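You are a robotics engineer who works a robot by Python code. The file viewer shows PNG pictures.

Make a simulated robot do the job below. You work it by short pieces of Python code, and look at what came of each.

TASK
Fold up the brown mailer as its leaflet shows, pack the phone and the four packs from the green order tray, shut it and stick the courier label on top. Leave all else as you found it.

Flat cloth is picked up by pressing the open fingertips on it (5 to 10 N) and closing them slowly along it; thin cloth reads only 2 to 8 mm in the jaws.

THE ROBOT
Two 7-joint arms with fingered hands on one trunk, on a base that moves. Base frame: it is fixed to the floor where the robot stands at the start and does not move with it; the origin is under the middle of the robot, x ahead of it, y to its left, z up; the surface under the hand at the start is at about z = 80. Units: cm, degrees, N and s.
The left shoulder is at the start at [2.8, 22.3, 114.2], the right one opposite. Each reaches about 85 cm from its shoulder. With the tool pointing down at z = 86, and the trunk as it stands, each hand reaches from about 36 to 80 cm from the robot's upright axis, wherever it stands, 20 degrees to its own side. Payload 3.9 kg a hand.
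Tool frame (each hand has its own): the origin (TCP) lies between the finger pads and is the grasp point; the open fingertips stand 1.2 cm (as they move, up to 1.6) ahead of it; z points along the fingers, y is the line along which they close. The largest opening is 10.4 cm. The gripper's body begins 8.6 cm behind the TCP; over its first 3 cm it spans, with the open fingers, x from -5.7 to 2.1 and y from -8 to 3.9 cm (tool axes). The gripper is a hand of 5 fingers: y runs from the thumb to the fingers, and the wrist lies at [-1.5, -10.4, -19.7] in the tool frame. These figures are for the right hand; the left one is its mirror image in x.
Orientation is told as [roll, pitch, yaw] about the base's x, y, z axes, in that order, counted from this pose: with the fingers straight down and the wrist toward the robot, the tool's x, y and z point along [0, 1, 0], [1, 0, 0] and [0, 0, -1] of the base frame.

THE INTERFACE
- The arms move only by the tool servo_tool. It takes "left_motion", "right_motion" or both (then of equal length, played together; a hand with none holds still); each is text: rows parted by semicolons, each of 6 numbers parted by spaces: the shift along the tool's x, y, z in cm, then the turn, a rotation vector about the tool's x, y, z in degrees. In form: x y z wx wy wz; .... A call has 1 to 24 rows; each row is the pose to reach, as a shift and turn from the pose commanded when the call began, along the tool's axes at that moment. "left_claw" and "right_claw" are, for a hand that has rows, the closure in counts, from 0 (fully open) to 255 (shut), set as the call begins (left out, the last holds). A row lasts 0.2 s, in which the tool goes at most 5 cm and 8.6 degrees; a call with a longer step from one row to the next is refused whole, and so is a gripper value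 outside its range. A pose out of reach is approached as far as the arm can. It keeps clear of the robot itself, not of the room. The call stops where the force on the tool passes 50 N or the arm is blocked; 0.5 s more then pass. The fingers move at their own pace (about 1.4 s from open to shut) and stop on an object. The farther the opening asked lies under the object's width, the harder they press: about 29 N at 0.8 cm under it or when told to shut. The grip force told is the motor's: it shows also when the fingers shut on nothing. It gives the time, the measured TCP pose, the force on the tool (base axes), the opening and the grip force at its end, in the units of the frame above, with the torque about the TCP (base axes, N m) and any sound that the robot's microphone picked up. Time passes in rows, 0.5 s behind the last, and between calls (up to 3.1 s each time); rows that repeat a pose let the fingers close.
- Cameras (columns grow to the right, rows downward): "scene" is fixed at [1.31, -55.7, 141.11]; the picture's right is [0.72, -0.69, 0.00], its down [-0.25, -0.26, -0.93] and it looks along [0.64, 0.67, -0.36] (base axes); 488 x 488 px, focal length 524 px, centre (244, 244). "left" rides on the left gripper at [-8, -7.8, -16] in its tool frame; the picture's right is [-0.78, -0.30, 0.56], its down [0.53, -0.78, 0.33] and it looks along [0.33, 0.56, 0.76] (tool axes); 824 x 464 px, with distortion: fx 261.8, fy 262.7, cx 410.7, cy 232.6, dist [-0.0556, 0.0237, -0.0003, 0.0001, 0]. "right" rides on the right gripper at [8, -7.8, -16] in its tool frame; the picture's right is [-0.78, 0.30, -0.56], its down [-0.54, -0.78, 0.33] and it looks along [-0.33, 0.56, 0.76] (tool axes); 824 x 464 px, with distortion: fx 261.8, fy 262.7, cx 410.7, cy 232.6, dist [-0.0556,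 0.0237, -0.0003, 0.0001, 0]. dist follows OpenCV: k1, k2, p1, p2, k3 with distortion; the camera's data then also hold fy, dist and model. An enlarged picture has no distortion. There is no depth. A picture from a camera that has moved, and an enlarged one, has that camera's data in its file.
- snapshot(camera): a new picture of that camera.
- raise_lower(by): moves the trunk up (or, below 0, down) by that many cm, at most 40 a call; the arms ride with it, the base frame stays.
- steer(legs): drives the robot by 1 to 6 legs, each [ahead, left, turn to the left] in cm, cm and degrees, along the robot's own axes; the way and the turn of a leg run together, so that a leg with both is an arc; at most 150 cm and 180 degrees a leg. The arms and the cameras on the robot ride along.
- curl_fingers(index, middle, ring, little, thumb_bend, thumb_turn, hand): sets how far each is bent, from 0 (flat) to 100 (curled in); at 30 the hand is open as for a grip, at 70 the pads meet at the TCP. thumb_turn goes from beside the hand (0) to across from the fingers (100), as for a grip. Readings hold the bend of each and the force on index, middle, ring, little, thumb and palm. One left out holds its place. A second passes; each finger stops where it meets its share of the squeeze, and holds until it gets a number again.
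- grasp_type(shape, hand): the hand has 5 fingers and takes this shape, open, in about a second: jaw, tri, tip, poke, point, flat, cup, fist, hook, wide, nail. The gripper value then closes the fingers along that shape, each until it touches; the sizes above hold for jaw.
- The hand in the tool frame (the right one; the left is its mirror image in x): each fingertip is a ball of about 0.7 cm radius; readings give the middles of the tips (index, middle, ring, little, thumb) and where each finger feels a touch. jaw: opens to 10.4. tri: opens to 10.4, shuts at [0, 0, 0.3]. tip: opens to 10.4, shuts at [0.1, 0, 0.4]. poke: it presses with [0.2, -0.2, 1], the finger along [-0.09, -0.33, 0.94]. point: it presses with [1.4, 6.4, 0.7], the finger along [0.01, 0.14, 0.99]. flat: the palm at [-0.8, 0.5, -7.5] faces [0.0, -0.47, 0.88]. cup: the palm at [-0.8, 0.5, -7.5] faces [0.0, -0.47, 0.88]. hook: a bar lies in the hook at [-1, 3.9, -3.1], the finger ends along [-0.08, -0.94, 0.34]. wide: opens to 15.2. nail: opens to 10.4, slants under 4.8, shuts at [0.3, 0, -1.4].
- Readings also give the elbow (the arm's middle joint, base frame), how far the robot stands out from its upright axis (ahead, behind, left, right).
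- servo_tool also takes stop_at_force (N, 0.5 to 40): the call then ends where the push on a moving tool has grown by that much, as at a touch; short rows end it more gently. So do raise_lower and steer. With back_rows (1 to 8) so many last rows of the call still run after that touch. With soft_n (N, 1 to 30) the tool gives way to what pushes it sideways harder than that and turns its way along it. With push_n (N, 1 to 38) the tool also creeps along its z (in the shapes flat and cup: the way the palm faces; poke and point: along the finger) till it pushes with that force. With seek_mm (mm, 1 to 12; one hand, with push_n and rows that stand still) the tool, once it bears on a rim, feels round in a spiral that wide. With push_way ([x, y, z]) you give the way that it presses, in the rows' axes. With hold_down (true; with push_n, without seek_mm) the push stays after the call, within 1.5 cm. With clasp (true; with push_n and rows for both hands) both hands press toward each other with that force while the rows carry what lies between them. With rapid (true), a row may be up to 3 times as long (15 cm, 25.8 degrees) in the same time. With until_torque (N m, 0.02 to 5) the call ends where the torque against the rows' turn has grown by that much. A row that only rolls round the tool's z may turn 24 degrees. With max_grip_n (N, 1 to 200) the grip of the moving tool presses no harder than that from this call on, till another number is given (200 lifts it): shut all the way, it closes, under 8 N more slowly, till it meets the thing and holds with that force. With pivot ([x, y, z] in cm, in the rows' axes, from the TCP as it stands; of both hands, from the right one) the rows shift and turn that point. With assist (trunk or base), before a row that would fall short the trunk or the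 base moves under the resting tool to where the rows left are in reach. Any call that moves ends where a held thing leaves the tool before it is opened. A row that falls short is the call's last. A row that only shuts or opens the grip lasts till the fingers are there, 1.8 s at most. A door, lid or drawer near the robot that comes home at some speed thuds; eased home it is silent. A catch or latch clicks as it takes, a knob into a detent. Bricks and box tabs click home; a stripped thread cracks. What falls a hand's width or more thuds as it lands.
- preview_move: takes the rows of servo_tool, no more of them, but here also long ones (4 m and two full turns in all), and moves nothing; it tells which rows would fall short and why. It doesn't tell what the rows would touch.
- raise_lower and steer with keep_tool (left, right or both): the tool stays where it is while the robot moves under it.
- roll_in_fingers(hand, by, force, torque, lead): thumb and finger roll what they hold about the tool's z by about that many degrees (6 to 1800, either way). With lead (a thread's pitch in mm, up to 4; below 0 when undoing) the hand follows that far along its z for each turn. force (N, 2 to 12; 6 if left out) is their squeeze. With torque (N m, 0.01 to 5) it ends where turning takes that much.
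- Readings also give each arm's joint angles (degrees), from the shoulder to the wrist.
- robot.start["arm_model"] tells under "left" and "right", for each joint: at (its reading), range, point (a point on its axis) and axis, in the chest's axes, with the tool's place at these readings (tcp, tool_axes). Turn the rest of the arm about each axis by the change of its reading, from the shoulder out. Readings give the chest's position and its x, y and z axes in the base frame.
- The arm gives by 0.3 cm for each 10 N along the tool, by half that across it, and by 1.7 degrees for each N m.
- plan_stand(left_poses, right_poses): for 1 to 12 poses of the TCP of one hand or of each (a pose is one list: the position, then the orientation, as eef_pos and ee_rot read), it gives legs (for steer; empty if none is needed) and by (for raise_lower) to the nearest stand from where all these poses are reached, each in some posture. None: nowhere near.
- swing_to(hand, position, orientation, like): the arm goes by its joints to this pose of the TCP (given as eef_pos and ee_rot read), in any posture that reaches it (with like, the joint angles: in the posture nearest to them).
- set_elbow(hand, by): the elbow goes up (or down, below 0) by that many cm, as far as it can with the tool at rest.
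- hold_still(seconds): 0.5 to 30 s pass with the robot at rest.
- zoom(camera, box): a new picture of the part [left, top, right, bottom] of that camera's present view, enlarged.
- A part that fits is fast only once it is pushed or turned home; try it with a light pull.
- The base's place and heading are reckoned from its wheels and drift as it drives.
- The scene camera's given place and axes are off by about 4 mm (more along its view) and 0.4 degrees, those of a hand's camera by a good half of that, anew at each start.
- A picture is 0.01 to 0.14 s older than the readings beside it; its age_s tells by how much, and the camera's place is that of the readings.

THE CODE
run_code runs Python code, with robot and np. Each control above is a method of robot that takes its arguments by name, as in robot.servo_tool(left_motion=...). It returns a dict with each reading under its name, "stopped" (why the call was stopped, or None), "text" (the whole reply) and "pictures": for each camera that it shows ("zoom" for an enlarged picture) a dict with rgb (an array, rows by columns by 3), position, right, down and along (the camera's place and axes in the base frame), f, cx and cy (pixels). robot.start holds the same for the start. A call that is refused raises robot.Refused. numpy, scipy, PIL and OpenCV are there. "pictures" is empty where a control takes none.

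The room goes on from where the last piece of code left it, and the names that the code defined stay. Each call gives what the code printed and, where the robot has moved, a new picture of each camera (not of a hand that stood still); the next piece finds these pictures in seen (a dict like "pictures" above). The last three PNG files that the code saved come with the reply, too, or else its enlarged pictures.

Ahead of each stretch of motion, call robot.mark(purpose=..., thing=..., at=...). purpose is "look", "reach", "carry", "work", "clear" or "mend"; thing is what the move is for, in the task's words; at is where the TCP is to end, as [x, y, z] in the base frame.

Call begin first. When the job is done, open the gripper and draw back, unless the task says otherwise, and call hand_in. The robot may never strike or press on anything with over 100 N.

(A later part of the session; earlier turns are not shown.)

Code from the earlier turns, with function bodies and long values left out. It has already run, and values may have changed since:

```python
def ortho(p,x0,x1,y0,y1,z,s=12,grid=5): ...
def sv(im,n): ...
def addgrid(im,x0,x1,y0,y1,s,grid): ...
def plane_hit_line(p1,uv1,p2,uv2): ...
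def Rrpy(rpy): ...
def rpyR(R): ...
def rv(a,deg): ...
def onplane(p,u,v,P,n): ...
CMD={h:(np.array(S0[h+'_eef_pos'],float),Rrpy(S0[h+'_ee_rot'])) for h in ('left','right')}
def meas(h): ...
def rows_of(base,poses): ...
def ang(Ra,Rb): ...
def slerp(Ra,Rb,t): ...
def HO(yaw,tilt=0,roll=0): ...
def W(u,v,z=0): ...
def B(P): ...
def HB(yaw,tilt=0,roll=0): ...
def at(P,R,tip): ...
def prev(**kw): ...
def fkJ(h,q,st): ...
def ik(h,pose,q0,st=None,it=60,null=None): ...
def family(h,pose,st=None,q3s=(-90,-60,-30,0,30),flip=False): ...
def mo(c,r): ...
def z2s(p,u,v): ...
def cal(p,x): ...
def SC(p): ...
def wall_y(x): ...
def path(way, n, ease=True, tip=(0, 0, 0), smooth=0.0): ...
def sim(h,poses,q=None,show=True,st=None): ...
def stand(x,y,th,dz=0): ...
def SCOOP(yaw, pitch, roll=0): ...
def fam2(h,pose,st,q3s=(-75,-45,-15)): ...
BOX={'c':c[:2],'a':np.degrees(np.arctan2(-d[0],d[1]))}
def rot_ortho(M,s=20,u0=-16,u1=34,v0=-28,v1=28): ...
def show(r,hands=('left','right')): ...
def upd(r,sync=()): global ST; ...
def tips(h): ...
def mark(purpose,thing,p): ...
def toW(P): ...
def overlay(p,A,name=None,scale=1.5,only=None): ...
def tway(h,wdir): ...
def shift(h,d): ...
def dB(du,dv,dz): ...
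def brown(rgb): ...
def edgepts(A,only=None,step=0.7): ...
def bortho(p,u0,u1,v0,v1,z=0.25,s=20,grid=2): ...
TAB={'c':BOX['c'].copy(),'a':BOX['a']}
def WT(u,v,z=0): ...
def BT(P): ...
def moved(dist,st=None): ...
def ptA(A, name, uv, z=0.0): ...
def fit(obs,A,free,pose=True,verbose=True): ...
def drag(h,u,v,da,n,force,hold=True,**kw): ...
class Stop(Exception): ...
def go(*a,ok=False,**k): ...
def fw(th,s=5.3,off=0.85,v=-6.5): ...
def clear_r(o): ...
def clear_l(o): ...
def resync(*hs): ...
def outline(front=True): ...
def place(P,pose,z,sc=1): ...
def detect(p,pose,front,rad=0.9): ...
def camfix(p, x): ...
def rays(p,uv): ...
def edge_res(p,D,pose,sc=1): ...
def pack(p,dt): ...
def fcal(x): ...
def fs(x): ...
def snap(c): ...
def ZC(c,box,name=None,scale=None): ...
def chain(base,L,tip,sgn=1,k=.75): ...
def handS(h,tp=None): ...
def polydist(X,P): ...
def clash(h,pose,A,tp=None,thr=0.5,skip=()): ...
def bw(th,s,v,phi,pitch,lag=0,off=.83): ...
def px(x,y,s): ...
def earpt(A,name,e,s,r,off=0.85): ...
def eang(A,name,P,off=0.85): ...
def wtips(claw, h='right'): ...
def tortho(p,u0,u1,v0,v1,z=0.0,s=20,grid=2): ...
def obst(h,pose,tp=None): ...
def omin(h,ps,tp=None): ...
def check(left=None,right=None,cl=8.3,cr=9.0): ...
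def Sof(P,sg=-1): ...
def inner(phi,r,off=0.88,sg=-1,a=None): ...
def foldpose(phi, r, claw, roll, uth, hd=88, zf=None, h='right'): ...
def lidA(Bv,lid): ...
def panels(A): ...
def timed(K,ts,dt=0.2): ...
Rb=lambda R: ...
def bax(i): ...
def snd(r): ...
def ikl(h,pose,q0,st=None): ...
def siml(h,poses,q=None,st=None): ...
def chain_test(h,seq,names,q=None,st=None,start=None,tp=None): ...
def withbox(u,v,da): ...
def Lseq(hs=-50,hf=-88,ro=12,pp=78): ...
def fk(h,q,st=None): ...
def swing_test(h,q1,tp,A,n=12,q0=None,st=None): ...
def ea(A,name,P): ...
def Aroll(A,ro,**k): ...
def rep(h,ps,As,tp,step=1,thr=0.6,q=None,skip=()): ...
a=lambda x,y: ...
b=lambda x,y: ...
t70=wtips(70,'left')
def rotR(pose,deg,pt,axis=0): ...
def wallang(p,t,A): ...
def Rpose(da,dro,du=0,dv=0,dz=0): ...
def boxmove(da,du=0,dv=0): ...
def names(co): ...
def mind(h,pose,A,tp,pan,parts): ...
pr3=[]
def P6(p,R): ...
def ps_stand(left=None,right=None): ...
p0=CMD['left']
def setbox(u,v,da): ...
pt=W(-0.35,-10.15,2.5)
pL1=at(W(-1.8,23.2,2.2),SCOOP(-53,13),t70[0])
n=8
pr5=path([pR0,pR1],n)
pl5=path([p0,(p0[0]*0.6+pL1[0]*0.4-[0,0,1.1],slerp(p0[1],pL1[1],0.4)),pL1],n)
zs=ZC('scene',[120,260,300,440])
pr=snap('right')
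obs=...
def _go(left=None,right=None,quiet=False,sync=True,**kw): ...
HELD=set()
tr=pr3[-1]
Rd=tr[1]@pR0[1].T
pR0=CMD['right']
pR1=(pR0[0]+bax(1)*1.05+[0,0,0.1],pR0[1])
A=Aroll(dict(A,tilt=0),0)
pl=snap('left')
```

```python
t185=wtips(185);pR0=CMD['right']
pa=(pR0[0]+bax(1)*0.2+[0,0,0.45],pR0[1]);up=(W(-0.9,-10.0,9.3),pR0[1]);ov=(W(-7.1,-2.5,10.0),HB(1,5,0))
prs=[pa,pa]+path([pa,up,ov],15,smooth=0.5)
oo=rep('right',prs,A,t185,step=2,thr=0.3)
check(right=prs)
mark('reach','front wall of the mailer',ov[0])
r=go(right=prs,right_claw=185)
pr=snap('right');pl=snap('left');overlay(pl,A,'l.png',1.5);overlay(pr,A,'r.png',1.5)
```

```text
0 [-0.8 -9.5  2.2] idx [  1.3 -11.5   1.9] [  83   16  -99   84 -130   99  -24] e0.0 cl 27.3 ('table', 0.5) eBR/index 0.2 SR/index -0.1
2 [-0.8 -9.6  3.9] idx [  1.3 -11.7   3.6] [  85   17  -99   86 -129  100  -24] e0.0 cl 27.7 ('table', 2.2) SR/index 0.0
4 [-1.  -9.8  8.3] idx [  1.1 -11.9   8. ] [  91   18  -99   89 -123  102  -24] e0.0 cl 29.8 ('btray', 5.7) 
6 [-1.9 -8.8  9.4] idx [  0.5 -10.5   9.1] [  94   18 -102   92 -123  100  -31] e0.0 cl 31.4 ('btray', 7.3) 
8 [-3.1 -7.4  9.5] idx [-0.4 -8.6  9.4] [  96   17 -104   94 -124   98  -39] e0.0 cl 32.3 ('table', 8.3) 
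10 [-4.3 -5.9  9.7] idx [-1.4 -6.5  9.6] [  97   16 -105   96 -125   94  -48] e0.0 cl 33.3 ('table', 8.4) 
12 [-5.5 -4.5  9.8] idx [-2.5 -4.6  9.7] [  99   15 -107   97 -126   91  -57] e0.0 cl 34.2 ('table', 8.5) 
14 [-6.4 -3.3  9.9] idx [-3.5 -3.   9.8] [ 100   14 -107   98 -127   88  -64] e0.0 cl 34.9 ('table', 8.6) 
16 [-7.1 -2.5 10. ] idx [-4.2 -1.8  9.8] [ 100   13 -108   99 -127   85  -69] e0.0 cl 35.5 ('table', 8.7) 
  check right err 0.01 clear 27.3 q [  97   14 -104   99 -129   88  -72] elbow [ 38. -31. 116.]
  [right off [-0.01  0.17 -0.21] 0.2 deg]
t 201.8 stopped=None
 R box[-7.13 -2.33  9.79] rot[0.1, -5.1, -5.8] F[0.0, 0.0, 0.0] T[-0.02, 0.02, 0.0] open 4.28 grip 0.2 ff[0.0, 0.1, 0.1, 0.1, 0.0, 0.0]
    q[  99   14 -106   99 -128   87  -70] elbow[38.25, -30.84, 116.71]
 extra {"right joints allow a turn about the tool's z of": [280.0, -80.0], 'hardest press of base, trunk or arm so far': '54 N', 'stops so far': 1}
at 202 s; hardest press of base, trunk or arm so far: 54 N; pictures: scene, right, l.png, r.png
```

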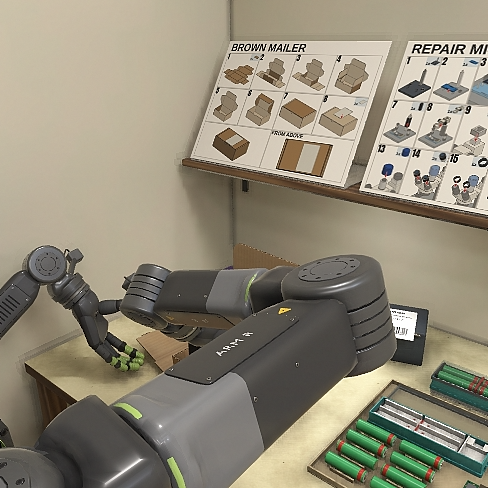

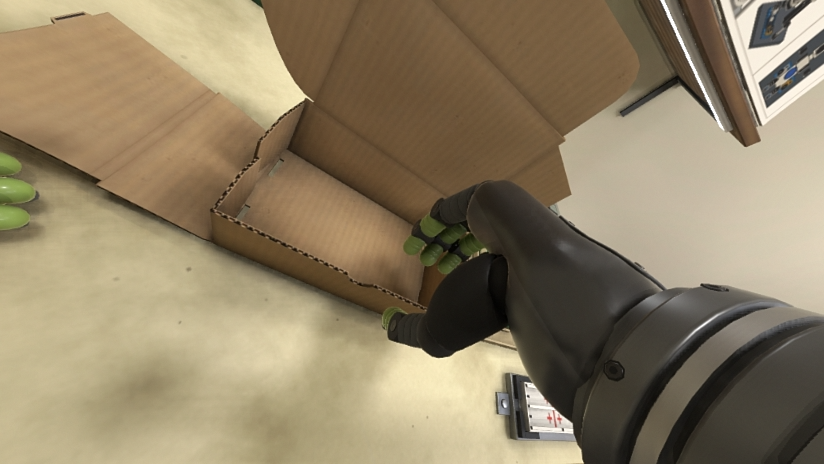

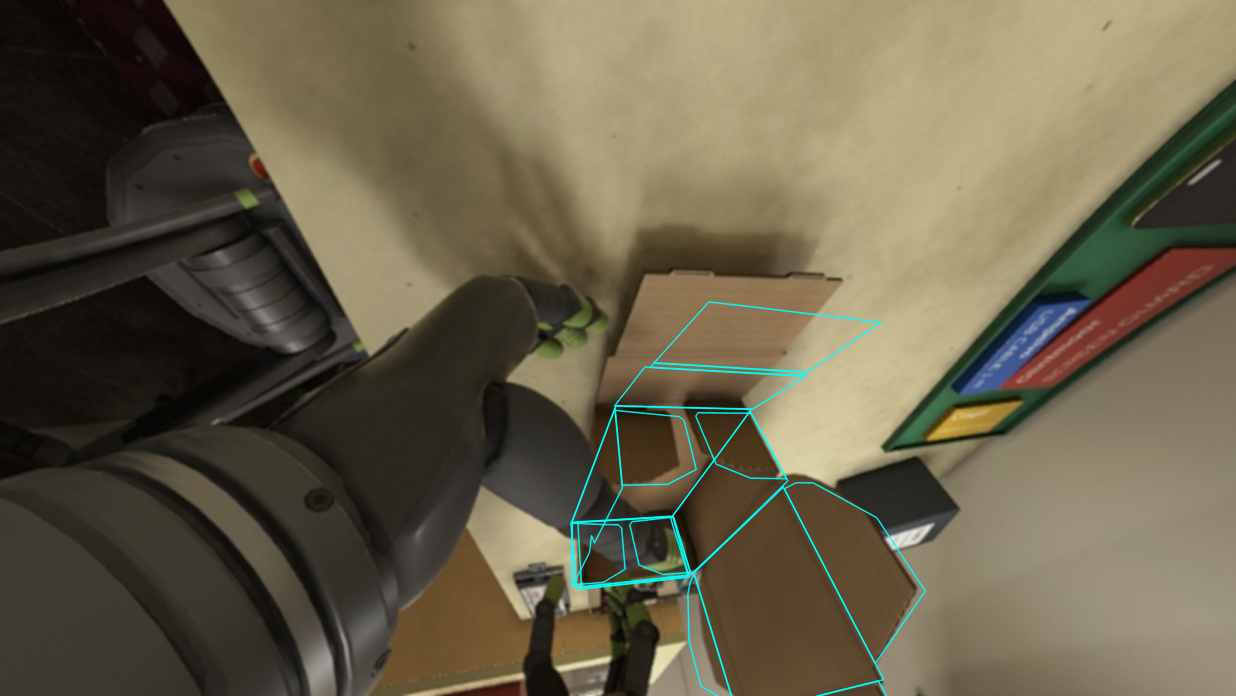

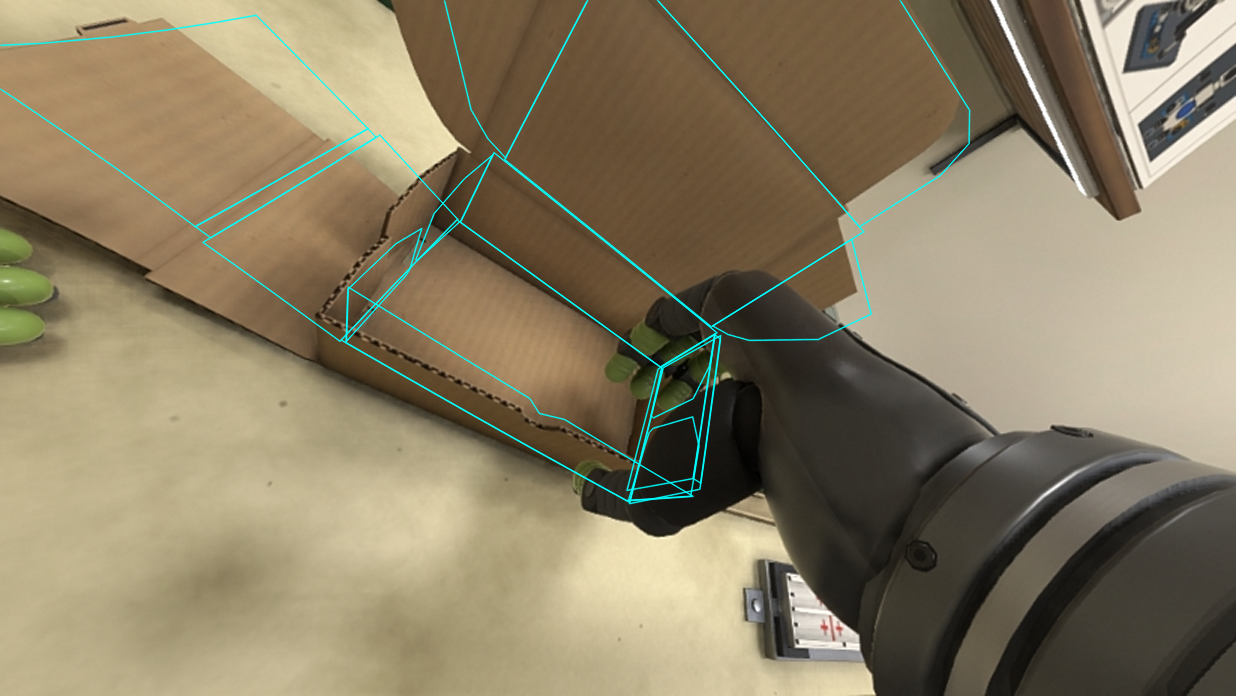

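```python
obs=[(pl,'IL',(5.85,25.5),a(842,279)),(pl,'IL',(-5.85,25.5),a(643,273)),(pl,'SL',(6.55,17.95),a(786,352)),(pl,'SL',(-6.55,17.95),a(609,356)),(pl,'B',(13.45,10.5),a(781,476)),
(pr,'IL',(5.85,25.5),a(163,18)),(pr,'SL',(6.55,17.95),a(329,139)),(pr,'SL',(-6.55,17.95),a(144,277)),(pr,'F',(-13.45,10.5),a(317,316)),(pr,'F',(-6.45,10.5),a(319,363)),(pr,'B',(13.45,10.5),a(460,149)),(pr,'F',(-13.45,1.07),a(520,409)),(pr,'F',(-13.45,-1.07),a(560,428)),(pr,'lid',(25.9,-9.72),a(848,216)),(pr,'dR',(23,-15.85),a(858,291))]
A=fit(obs,dict(A,SL=10,roll=0,z=0,tilt=0),['SL','F','B','lid','bL'])
overlay(pl,A,'l.png',1.5);overlay(pr,A,'r.png',1.5)
print(panels(A)['IL'].round(2),B(meas('right')[0]),B(tips('left')).round(1),B(tips('right')).round(1))
```

```text
box at [  3.8  -12.09] turn -6.2 {'SL': np.float64(13.8), 'F': np.float64(84.1), 'B': np.float64(86.9), 'lid': np.float64(3.7), 'bL': np.float64(-0.6)} res [0.11 0.11 0.11 0.11 0.44 0.07 0.03 0.02 0.1  0.21 0.17 0.09 0.1  0.13
 0.23]
[[-6.15 18.38  2.06]
 [-5.85 25.09  3.64]
 [ 5.85 25.09  3.64]
 [ 6.15 18.38  2.06]] [-6.76995029 -2.5024018   9.79      ] [[ -7.6  21.1   2.3]
 [ -8.8  19.7   2.1]
 [-10.2  18.8   2.2]
 [-12.6  19.    2.9]
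 [ -6.1  18.7  14.5]] [[-3.9 -2.1  9.6]
 [-4.  -3.9  9.6]
 [-4.2 -5.4 10.1]
 [-4.3 -7.  11.3]
 [-9.6 -2.3  9.1]]
at 202 s; hardest press of base, trunk or arm so far: 54 N; pictures: l.png, r.png
```

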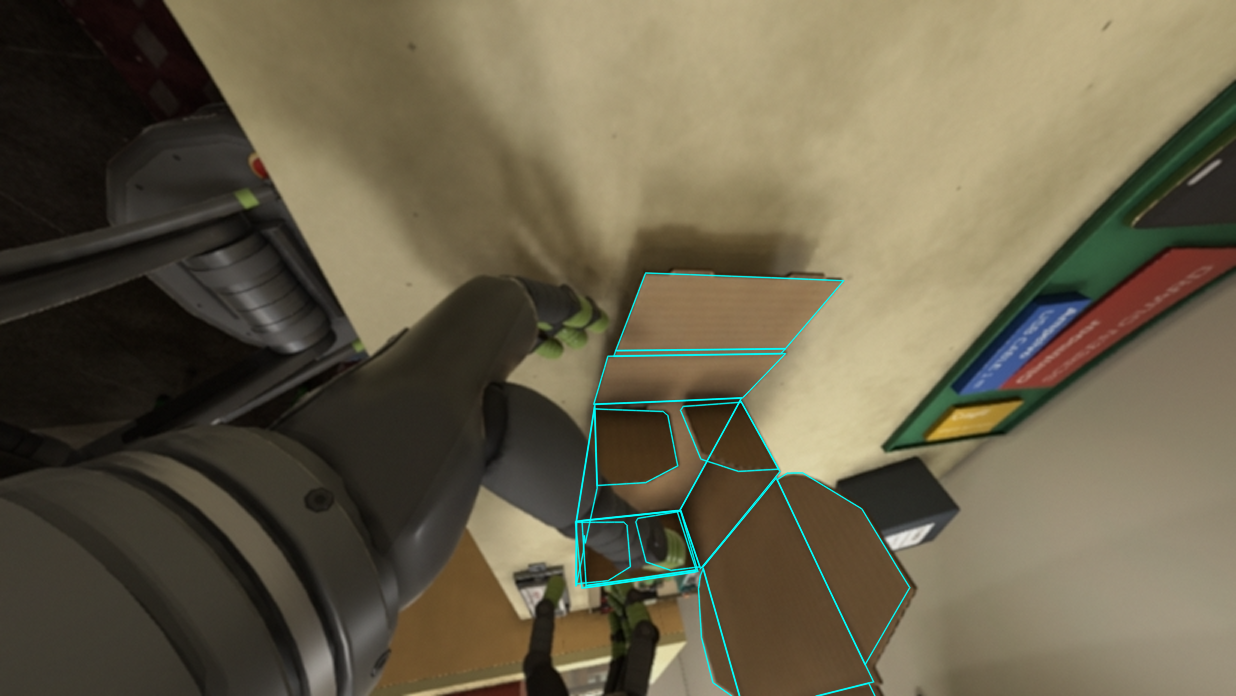

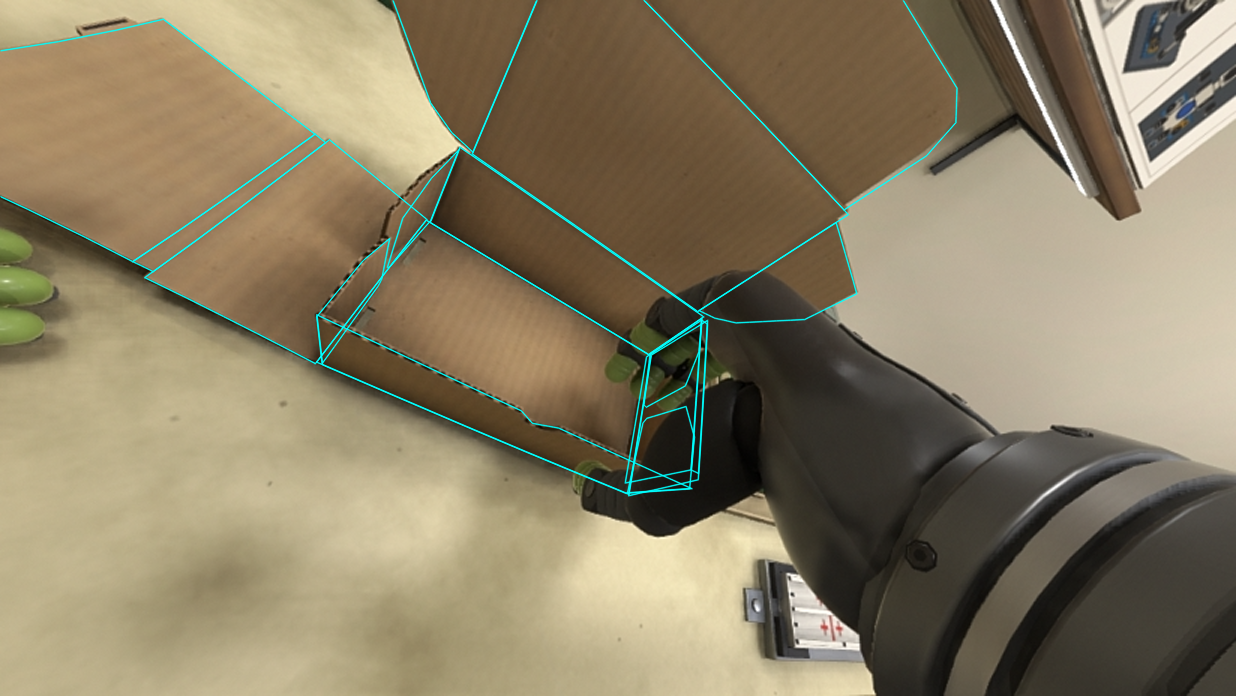

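```python
z=ZC('right',[170,70,370,270],'z.png',1.5)
overlay(z,A,'z2.png',1.5)
BOX0={'c':BOX['c'].copy(),'a':BOX['a']}
pin=(W(-6.88,-2.5,4.4),HB(0,6,0));Rb=HB(0)
setbox(1.0,-13.6,3);pin2=(W(-6.88,-2.5,4.4),HB(0,6,0))
pL1=at(W(-2.2,24.6,1.65),SCOOP(-50,14),t70[0])
print(obst('left',pL1,t70),clash('left',pL1,A,t70,thr=1.0),B(pL1[0]+t70@pL1[1].T).round(1))
nm,P,r_=handS('left',t70);X=BT(pL1[0]+P@pL1[1].T);print((31.5-X[:,1]-r_).min())
BOX.update(c=BOX0['c'].copy(),a=BOX0['a'])
print(B(pL1[0]+t70@pL1[1].T).round(1),clash('left',pL1,A,t70,thr=1.0),B(pin2[0]))
```

```text
('table', 0.8) IL/indexM 0.5 IL/index 0.5 IL/middleP 1.0 IL/middleM 0.7 IL/middle 0.7 IL/ringM 0.6 IL/ring 0.5 IL/little 0.6 table/index 0.9 table/middleM 0.8 table/middle 0.8 table/ringM 1.0 table/ring 0.9 [[-2.2 24.6  1.7]
 [-3.4 23.4  1.6]
 [-5.  22.6  1.6]
 [-7.3 23.   2.5]
 [-0.7 21.9 13.9]]
3.5094993206819773
[[ -8.7  22.1   1.7]
 [ -9.7  20.8   1.6]
 [-11.2  19.7   1.6]
 [-13.5  19.7   2.5]
 [ -6.9  19.7  13.9]] table/index 0.9 table/middleM 0.8 table/middle 0.8 table/ringM 1.0 table/ring 0.9 [-9.0159669  -5.37183431  4.4       ]
at 202 s; hardest press of base, trunk or arm so far: 54 N; pictures: z.png, z2.png
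```

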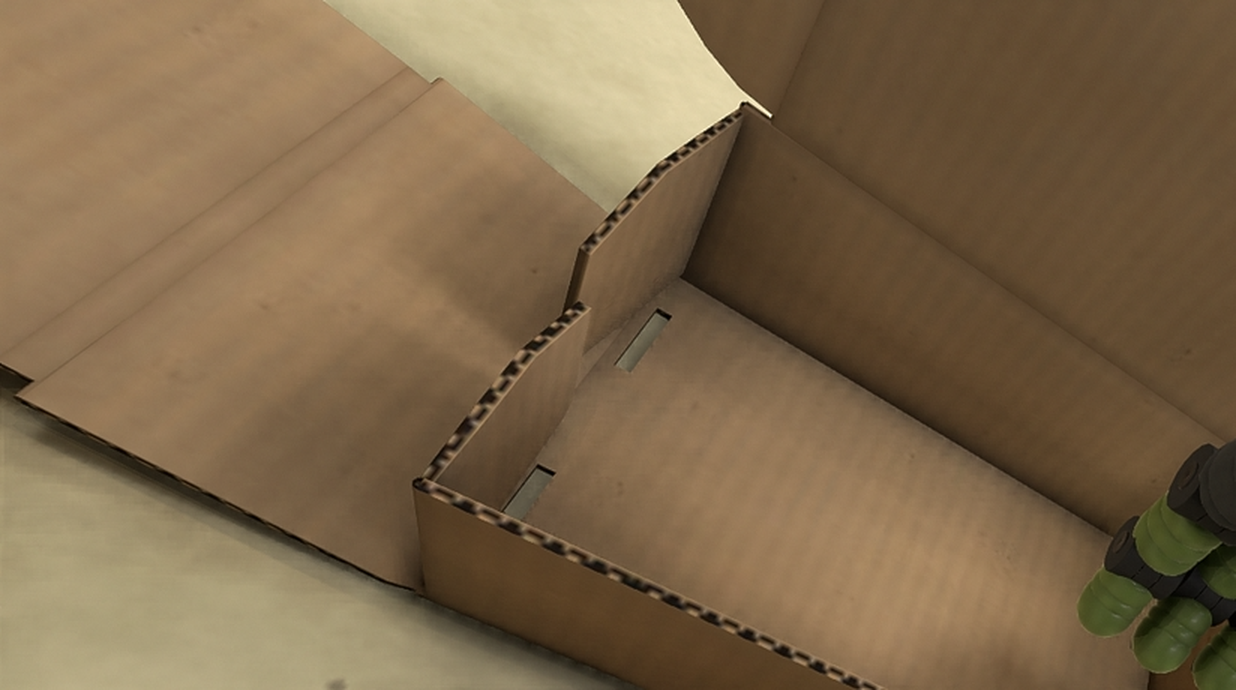

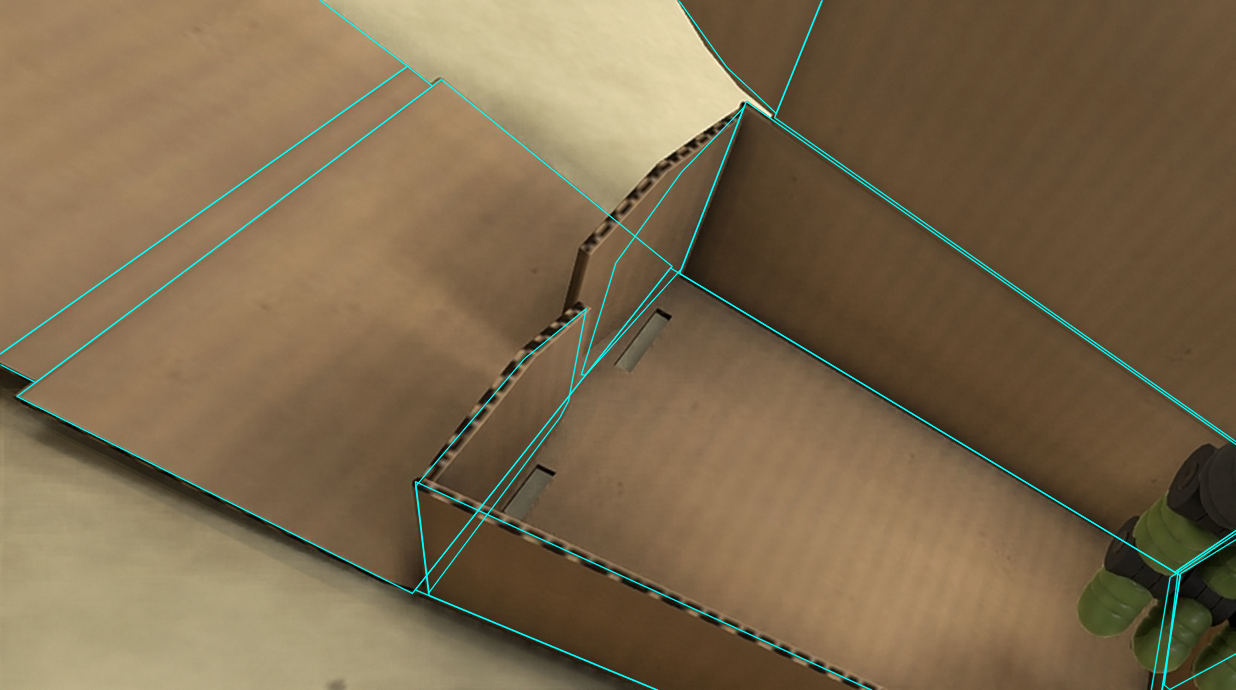

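```python
A.update(eBL=79,eFL=90)
p0=CMD['left'];pR0=CMD['right']
pin=(W(-6.88,-2.5,4.5),HB(0,6,0))
n=6;prs=path([pR0,pin],n);pls=path([p0,pL1],n)
print([clash('right',p,A,t185,thr=0.3) for p in prs]);check(left=pls,right=prs)
mark('reach','front wall of the mailer',pin[0])
r=go(left=pls,right=prs)
r=go(right=[pin]*3,right_claw=255,ok=True)
pr=snap('right');pl=snap('left');overlay(pl,A,'l.png',1.5);overlay(pr,A,'r.png',1.5)
```

```text
['', '', '', '', '', '']
  check left err 0.00 clear 13.0 q [ 31  24  -3  95  55 -93 140] elbow [ 8. 28. 89.]
  check right err 0.02 clear 32.6 q [  94   14 -111   99 -136   81  -69] elbow [ 38. -31. 114.]
  [left off [ 0.19  0.04 -0.12] 0.4 deg]
  [right off [-0.01  0.3  -0.21] 0.2 deg]
t 203.5 stopped=None
 L box[-7.78 20.72  7.63] rot[-0.3, 75.6, 138.1] F[-0.4, -0.2, 0.2] T[0.02, -0.04, -0.01] open 10.98 grip 0.0 ff[0.0, 0.1, 0.0, 0.0, 0.0, 0.0]
    q[ 32  24  -3  95  54 -93 140] elbow[8.44, 27.4, 88.59]
 R box[-6.89 -2.2   4.29] rot[0.2, -6.0, -1.0] F[0.7, -0.7, -0.5] T[0.0, 0.05, 0.02] open 4.28 grip 0.1 ff[0.0, 0.1, 0.0, 0.0, 0.1, 0.0]
    q[  94   13 -111   98 -136   81  -69] elbow[38.47, -30.66, 113.83]
 extra {"left joints allow a turn about the tool's z of": [360.0, -60.0], "right joints allow a turn about the tool's z of": [280.0, -70.0], 'hardest press of base, trunk or arm so far': '54 N', 'stops so far': 1}
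  [right off [-0.01  0.36 -0.17] 0.2 deg]
t 206.3 stopped=None
 R box[-6.9  -2.14  4.33] rot[0.2, -6.1, -1.0] F[-0.7, 1.0, 0.7] T[0.04, -0.04, 0.03] open 0.01 grip 28.3 ff[16.2, 6.5, 2.8, 0.0, 25.3, 0.0]
    q[  94   13 -111   98 -136   81  -69] elbow[38.41, -30.75, 113.88]
 extra {'left_mean force': [0.1, 0.13, 0.02], 'right_mean force': [-0.07, -0.03, -0.01], 'right_touch': [[0.56, 0.06, 0.41], [-1.21, -0.2, 0.33], [-2.74, -0.24, 0.02], None, [-0.03, -0.28, 0.19]], "right joints allow a turn about the tool's z of": [280.0, -70.0], 'hardest press of base, trunk or arm so far': '54 N', 'stops so far': 1}
at 206 s; hardest press of base, trunk or arm so far: 54 N; pictures: scene, right, left, l.png, r.png
```

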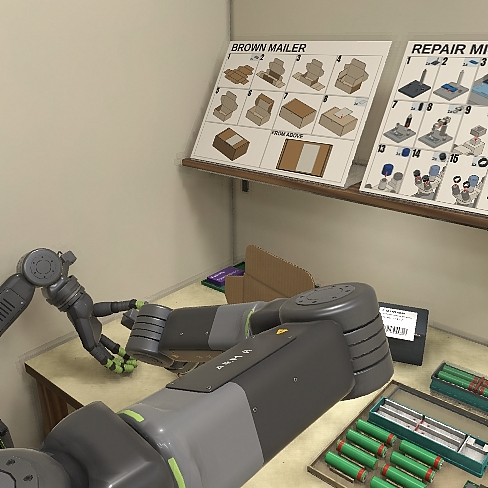

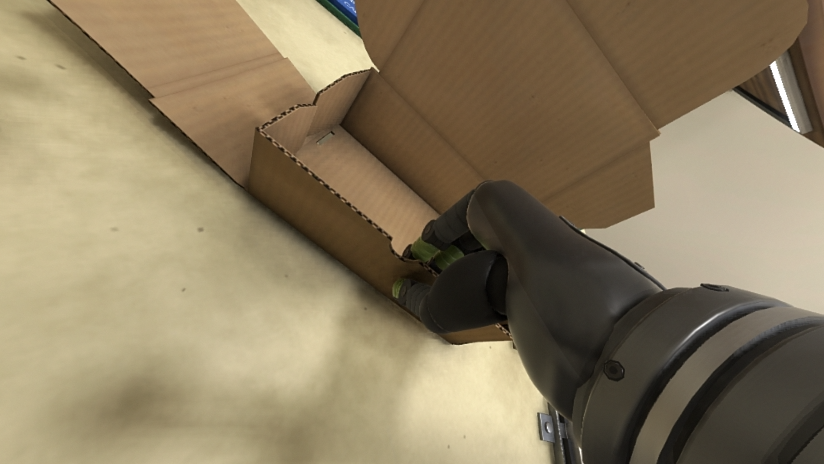

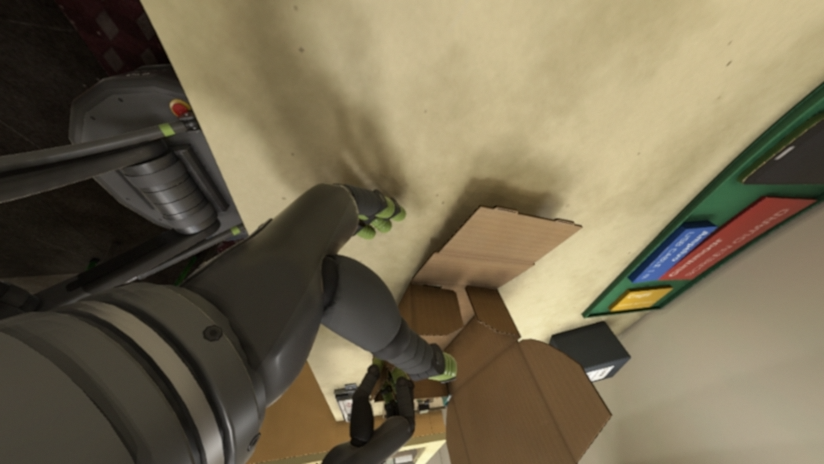

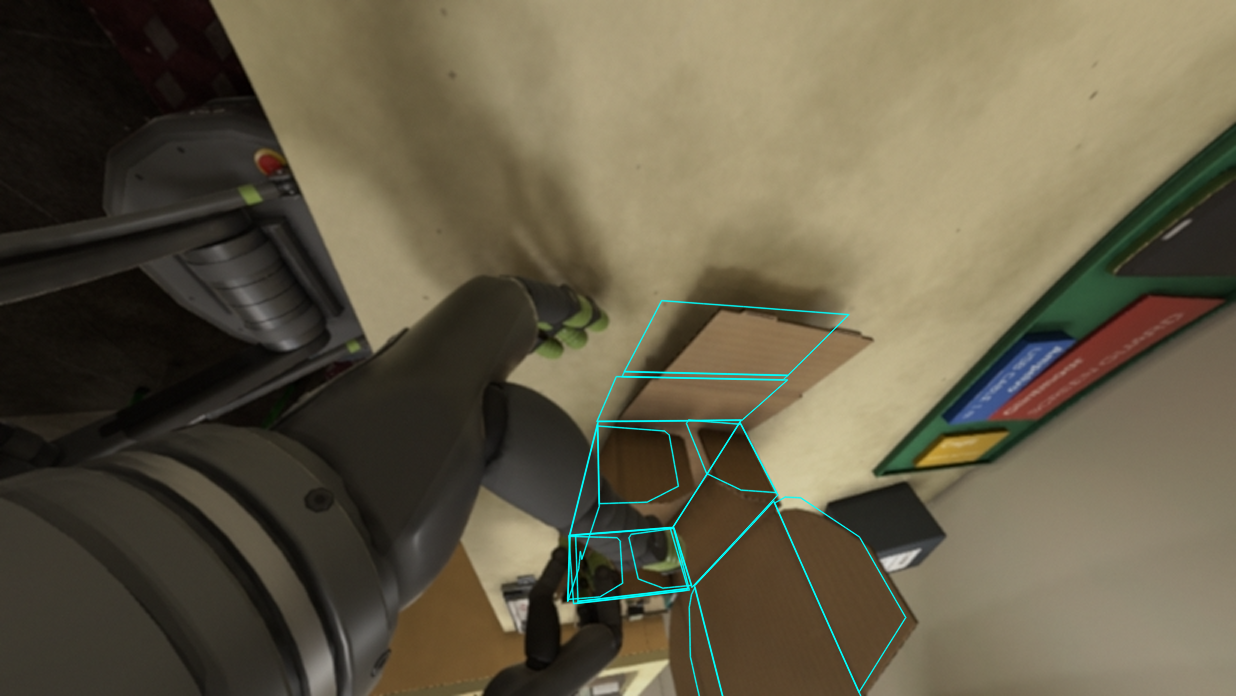

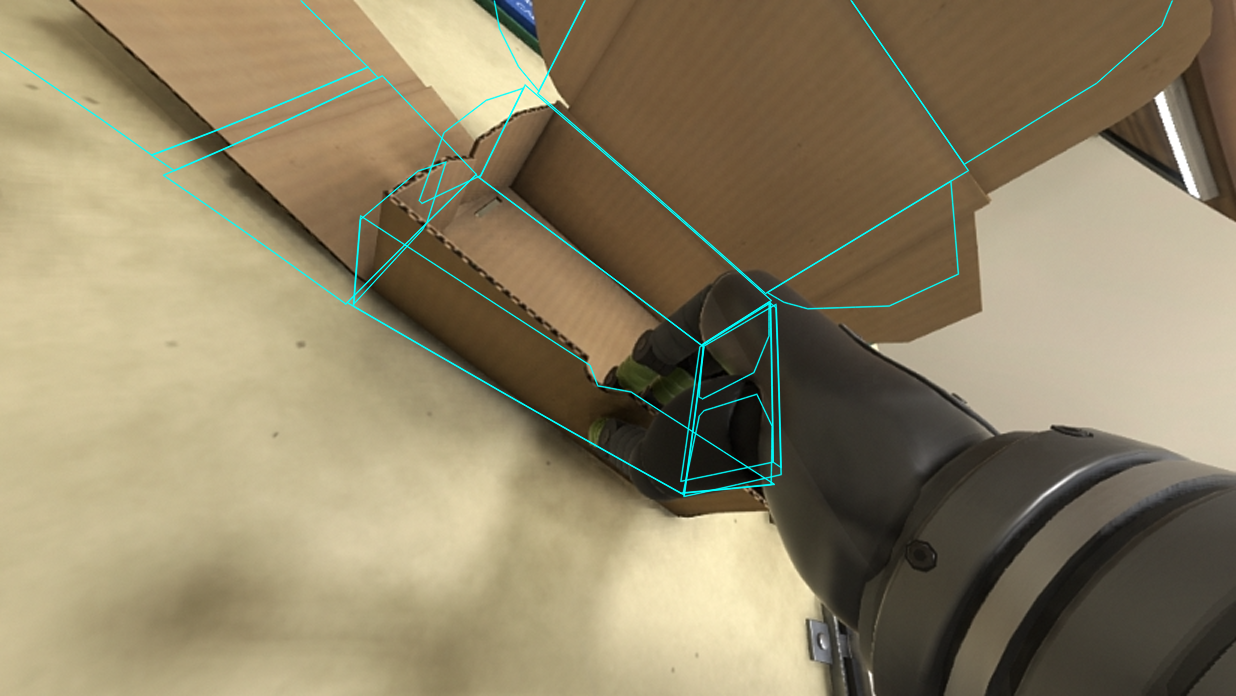

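```python
obs=[(pl,'IL',(5.85,25.5),a(873,339)),(pl,'IL',(-5.85,25.5),a(722,310)),(pl,'SL',(6.55,17.95),a(802,397)),(pl,'SL',(-6.55,17.95),a(651,380)),(pl,'B',(13.45,10.5),a(780,508)),
(pr,'SL',(6.55,17.95),a(432,87)),(pr,'SL',(-6.55,17.95),a(224,150)),(pr,'F',(-13.45,10.5),a(384,193)),(pr,'F',(-6.45,10.5),a(371,286)),(pr,'B',(13.45,10.5),a(558,101)),(pr,'F',(-13.45,1.07),a(586,357)),(pr,'lid',(25.9,-9.72),a(990,202)),(pr,'dR',(23,-15.85),a(982,311))]
A=fit(obs,A,['SL','F','B','lid','tilt','roll','z'])
print(panels(A)['base'].round(2),B(meas('right')[0]),B(CMD['right'][0]))
pR0=CMD['right'];pb=B(pR0[0]);a0=BOX['a']
BOX0={'c':BOX['c'].copy(),'a':BOX['a']}
setbox(1.0,-13.6,3)
pR1=(W(*pb),rv([0,0,1],BOX['a']-a0)@pR0[1]);print(BOX['a']-a0,pR1[0]-pR0[0])
prs=path([pR0,pR1],9);check(right=prs);print(clash('right',pR1,A,thr=1.0))
```

```text
box at [  3.61 -12.88] turn -14.2 {'SL': np.float64(13.3), 'F': np.float64(83.7), 'B': np.float64(88.4), 'lid': np.float64(-1.3), 'tilt': np.float64(0.2), 'roll': np.float64(0.2), 'z': np.float64(0.1)} res [0.11 0.11 0.11 0.12 0.2  0.06 0.07 0.08 0.1  0.1  0.17 0.05 0.04]
[[ -6.45 -10.8    0.25]
 [  6.45 -10.8    0.21]
 [  6.45  10.8    0.27]
 [ -6.45  10.8    0.31]] [-6.53592231 -2.25999154  4.33      ] [-6.47085766 -2.60991871  4.5       ]
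17.1616281840308 [-1.76235372 -2.88637914  0.        ]
  check right err 0.02 clear 30.1 q [  97   24 -115  110 -142   69  -78] elbow [ 38. -37. 115.]
F/indexM 0.5 F/index -0.0 F/middle 0.1 F/ring 0.2 F/littleM 0.9 F/little 0.2 F/thumbM 0.5 F/thumb -0.7
at 206 s; hardest press of base, trunk or arm so far: 54 N; pictures: scene
```

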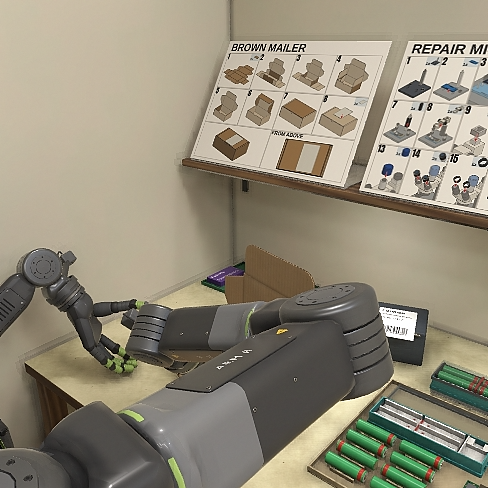

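```python
mark('carry','the mailer, turned square',pR1[0])
prs=[(p+[0,0,0.1],R) for p,R in prs]
r=go(right=prs,ok=True)
pr=snap('right');pl=snap('left');overlay(pl,A,'l.png',1.5);overlay(pr,A,'r.png',1.5);show(r,['left'])
```

```text
[right off [ 0.02  0.22 -0.12] 0.2 deg]
t 208.5 stopped=None
 R box[-6.42 -2.39  4.48] rot[0.1, -6.1, 16.1] F[0.2, 1.0, -0.4] T[0.03, -0.06, -0.04] open 0.01 grip 28.8 ff[18.3, 5.9, 1.4, 0.0, 25.8, 0.0]
    q[  97   24 -115  110 -142   69  -78] elbow[38.2, -36.73, 115.07]
 extra {'right_touch': [[0.56, 0.03, 0.41], [-1.2, -0.2, 0.37], [-2.66, -0.46, -0.11], None, [0.08, -0.27, 0.17]], "right joints allow a turn about the tool's z of": [300.0, -60.0], 'hardest press of base, trunk or arm so far': '54 N', 'stops so far': 1}
t 208.5 stopped=None
 L box[-1.49 23.02  7.64] rot[-0.4, 75.6, 138.1] F[0.3, -0.3, 0.2] T[0.01, 0.0, 0.03] open 10.98 grip 0.1 ff[0.1, 0.1, 0.0, 0.0, 0.0, 0.0]
    q[ 32  24  -3  95  54 -93 140] elbow[8.44, 27.4, 88.59]
 extra {'right_touch': [[0.56, 0.03, 0.41], [-1.2, -0.2, 0.37], [-2.66, -0.46, -0.11], None, [0.08, -0.27, 0.17]], "right joints allow a turn about the tool's z of": [300.0, -60.0], 'hardest press of base, trunk or arm so far': '54 N', 'stops so far': 1}
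at 208 s; hardest press of base, trunk or arm so far: 54 N; pictures: scene, right, l.png, r.png
```

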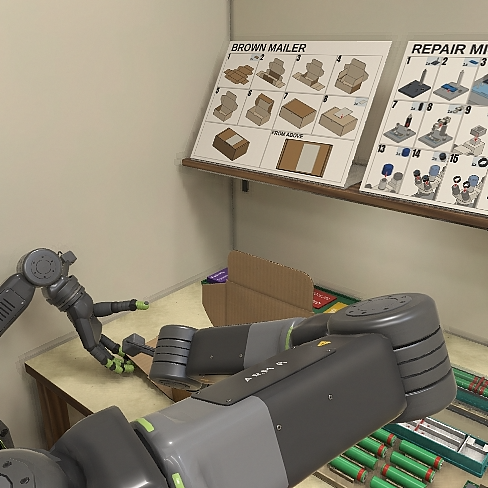

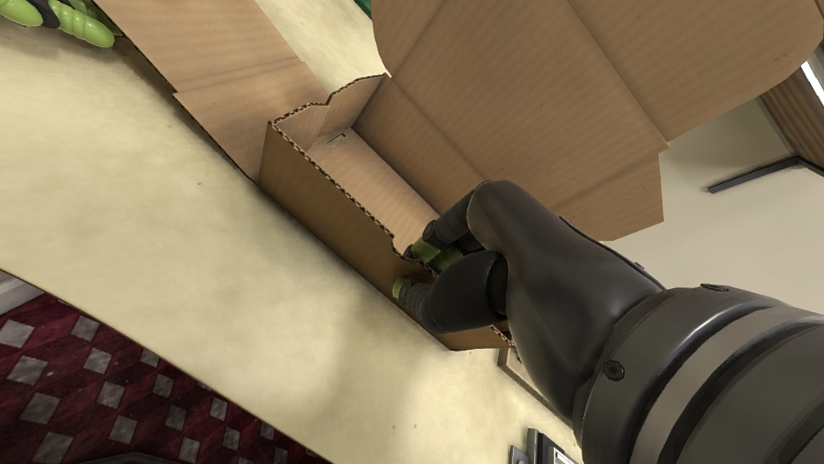

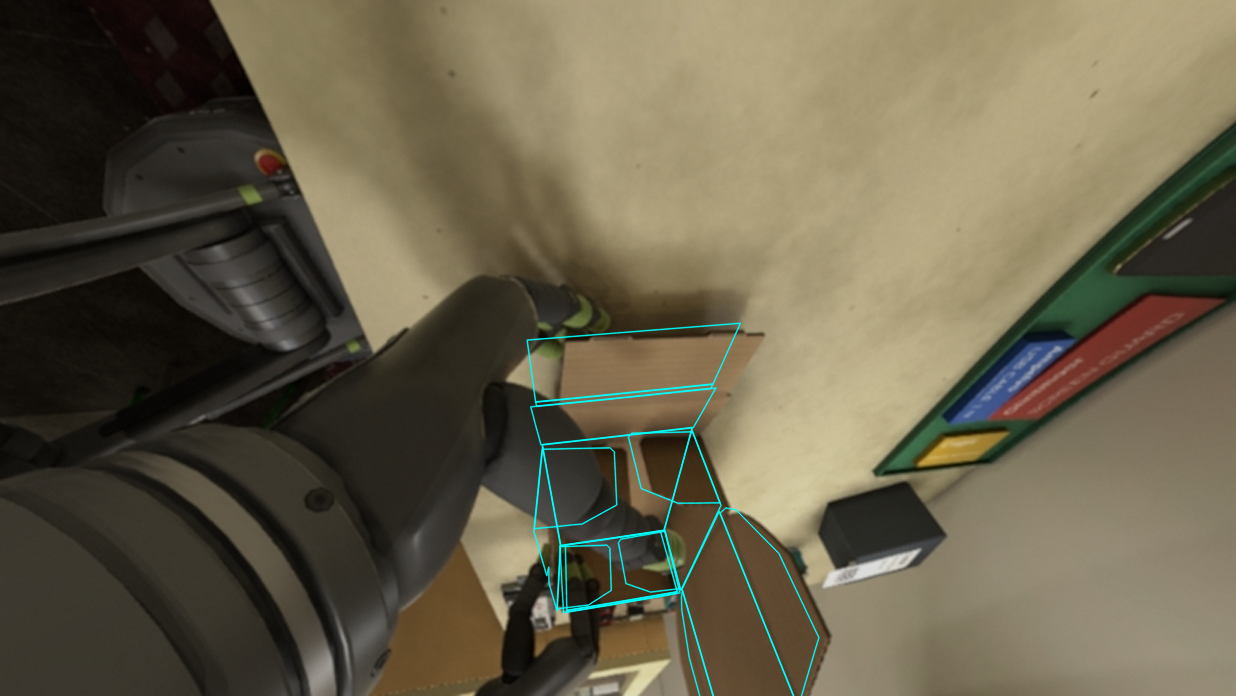

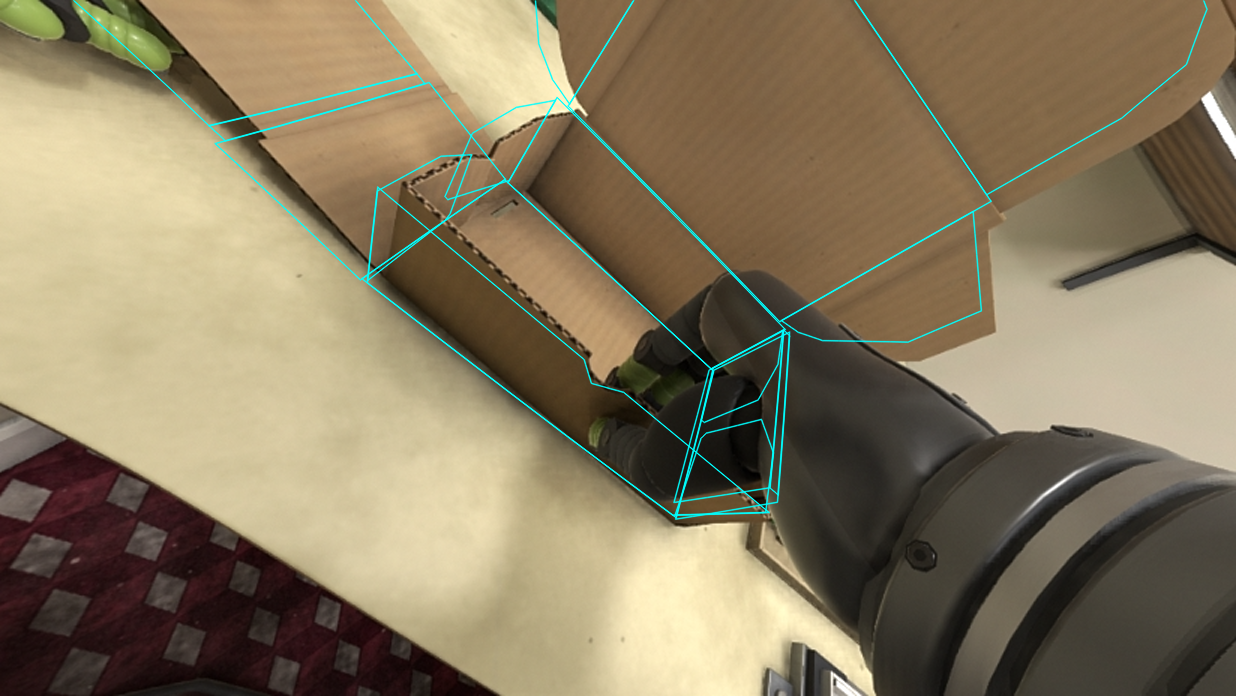

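```python
mark('work','the mailer, held down by its front wall',CMD['right'][0])
r=go(right=[CMD['right']]*4,push_n=20,push_way=tway('right',[0,0,-1]),hold_down=True,ok=True)
pr=snap('right');pl=snap('left');overlay(pl,A,'l.png',1.5);overlay(pr,A,'r.png',1.5)
```

```text
[right resynced; off by [ 0.07  0.14 -0.5 ]]
t 209.6 stopped=None
 R box[-6.38 -2.48  4.1 ] rot[0.2, -6.6, 16.2] F[-2.5, -5.3, 19.7] T[-0.03, 0.06, -0.01] open 0.01 grip 29.1 ff[19.0, 8.2, 2.6, 0.0, 30.0, 0.0]
    q[  96   24 -115  109 -143   68  -78] elbow[38.15, -36.55, 114.77]
 extra {'left_mean force': [-0.34, -0.02, -0.32], 'right_mean force': [-1.57, -3.21, 13.75], 'right_still pressing with': 20, 'right_touch': [[0.59, 0.08, 0.4], [-0.93, -0.18, 0.38], [-2.61, -0.53, -0.11], None, [0.03, -0.32, 0.18]], "right joints allow a turn about the tool's z of": [300.0, -60.0], 'hardest press of base, trunk or arm so far': '54 N', 'stops so far': 1}
at 210 s; hardest press of base, trunk or arm so far: 54 N; pictures: scene, l.png, r.png
```

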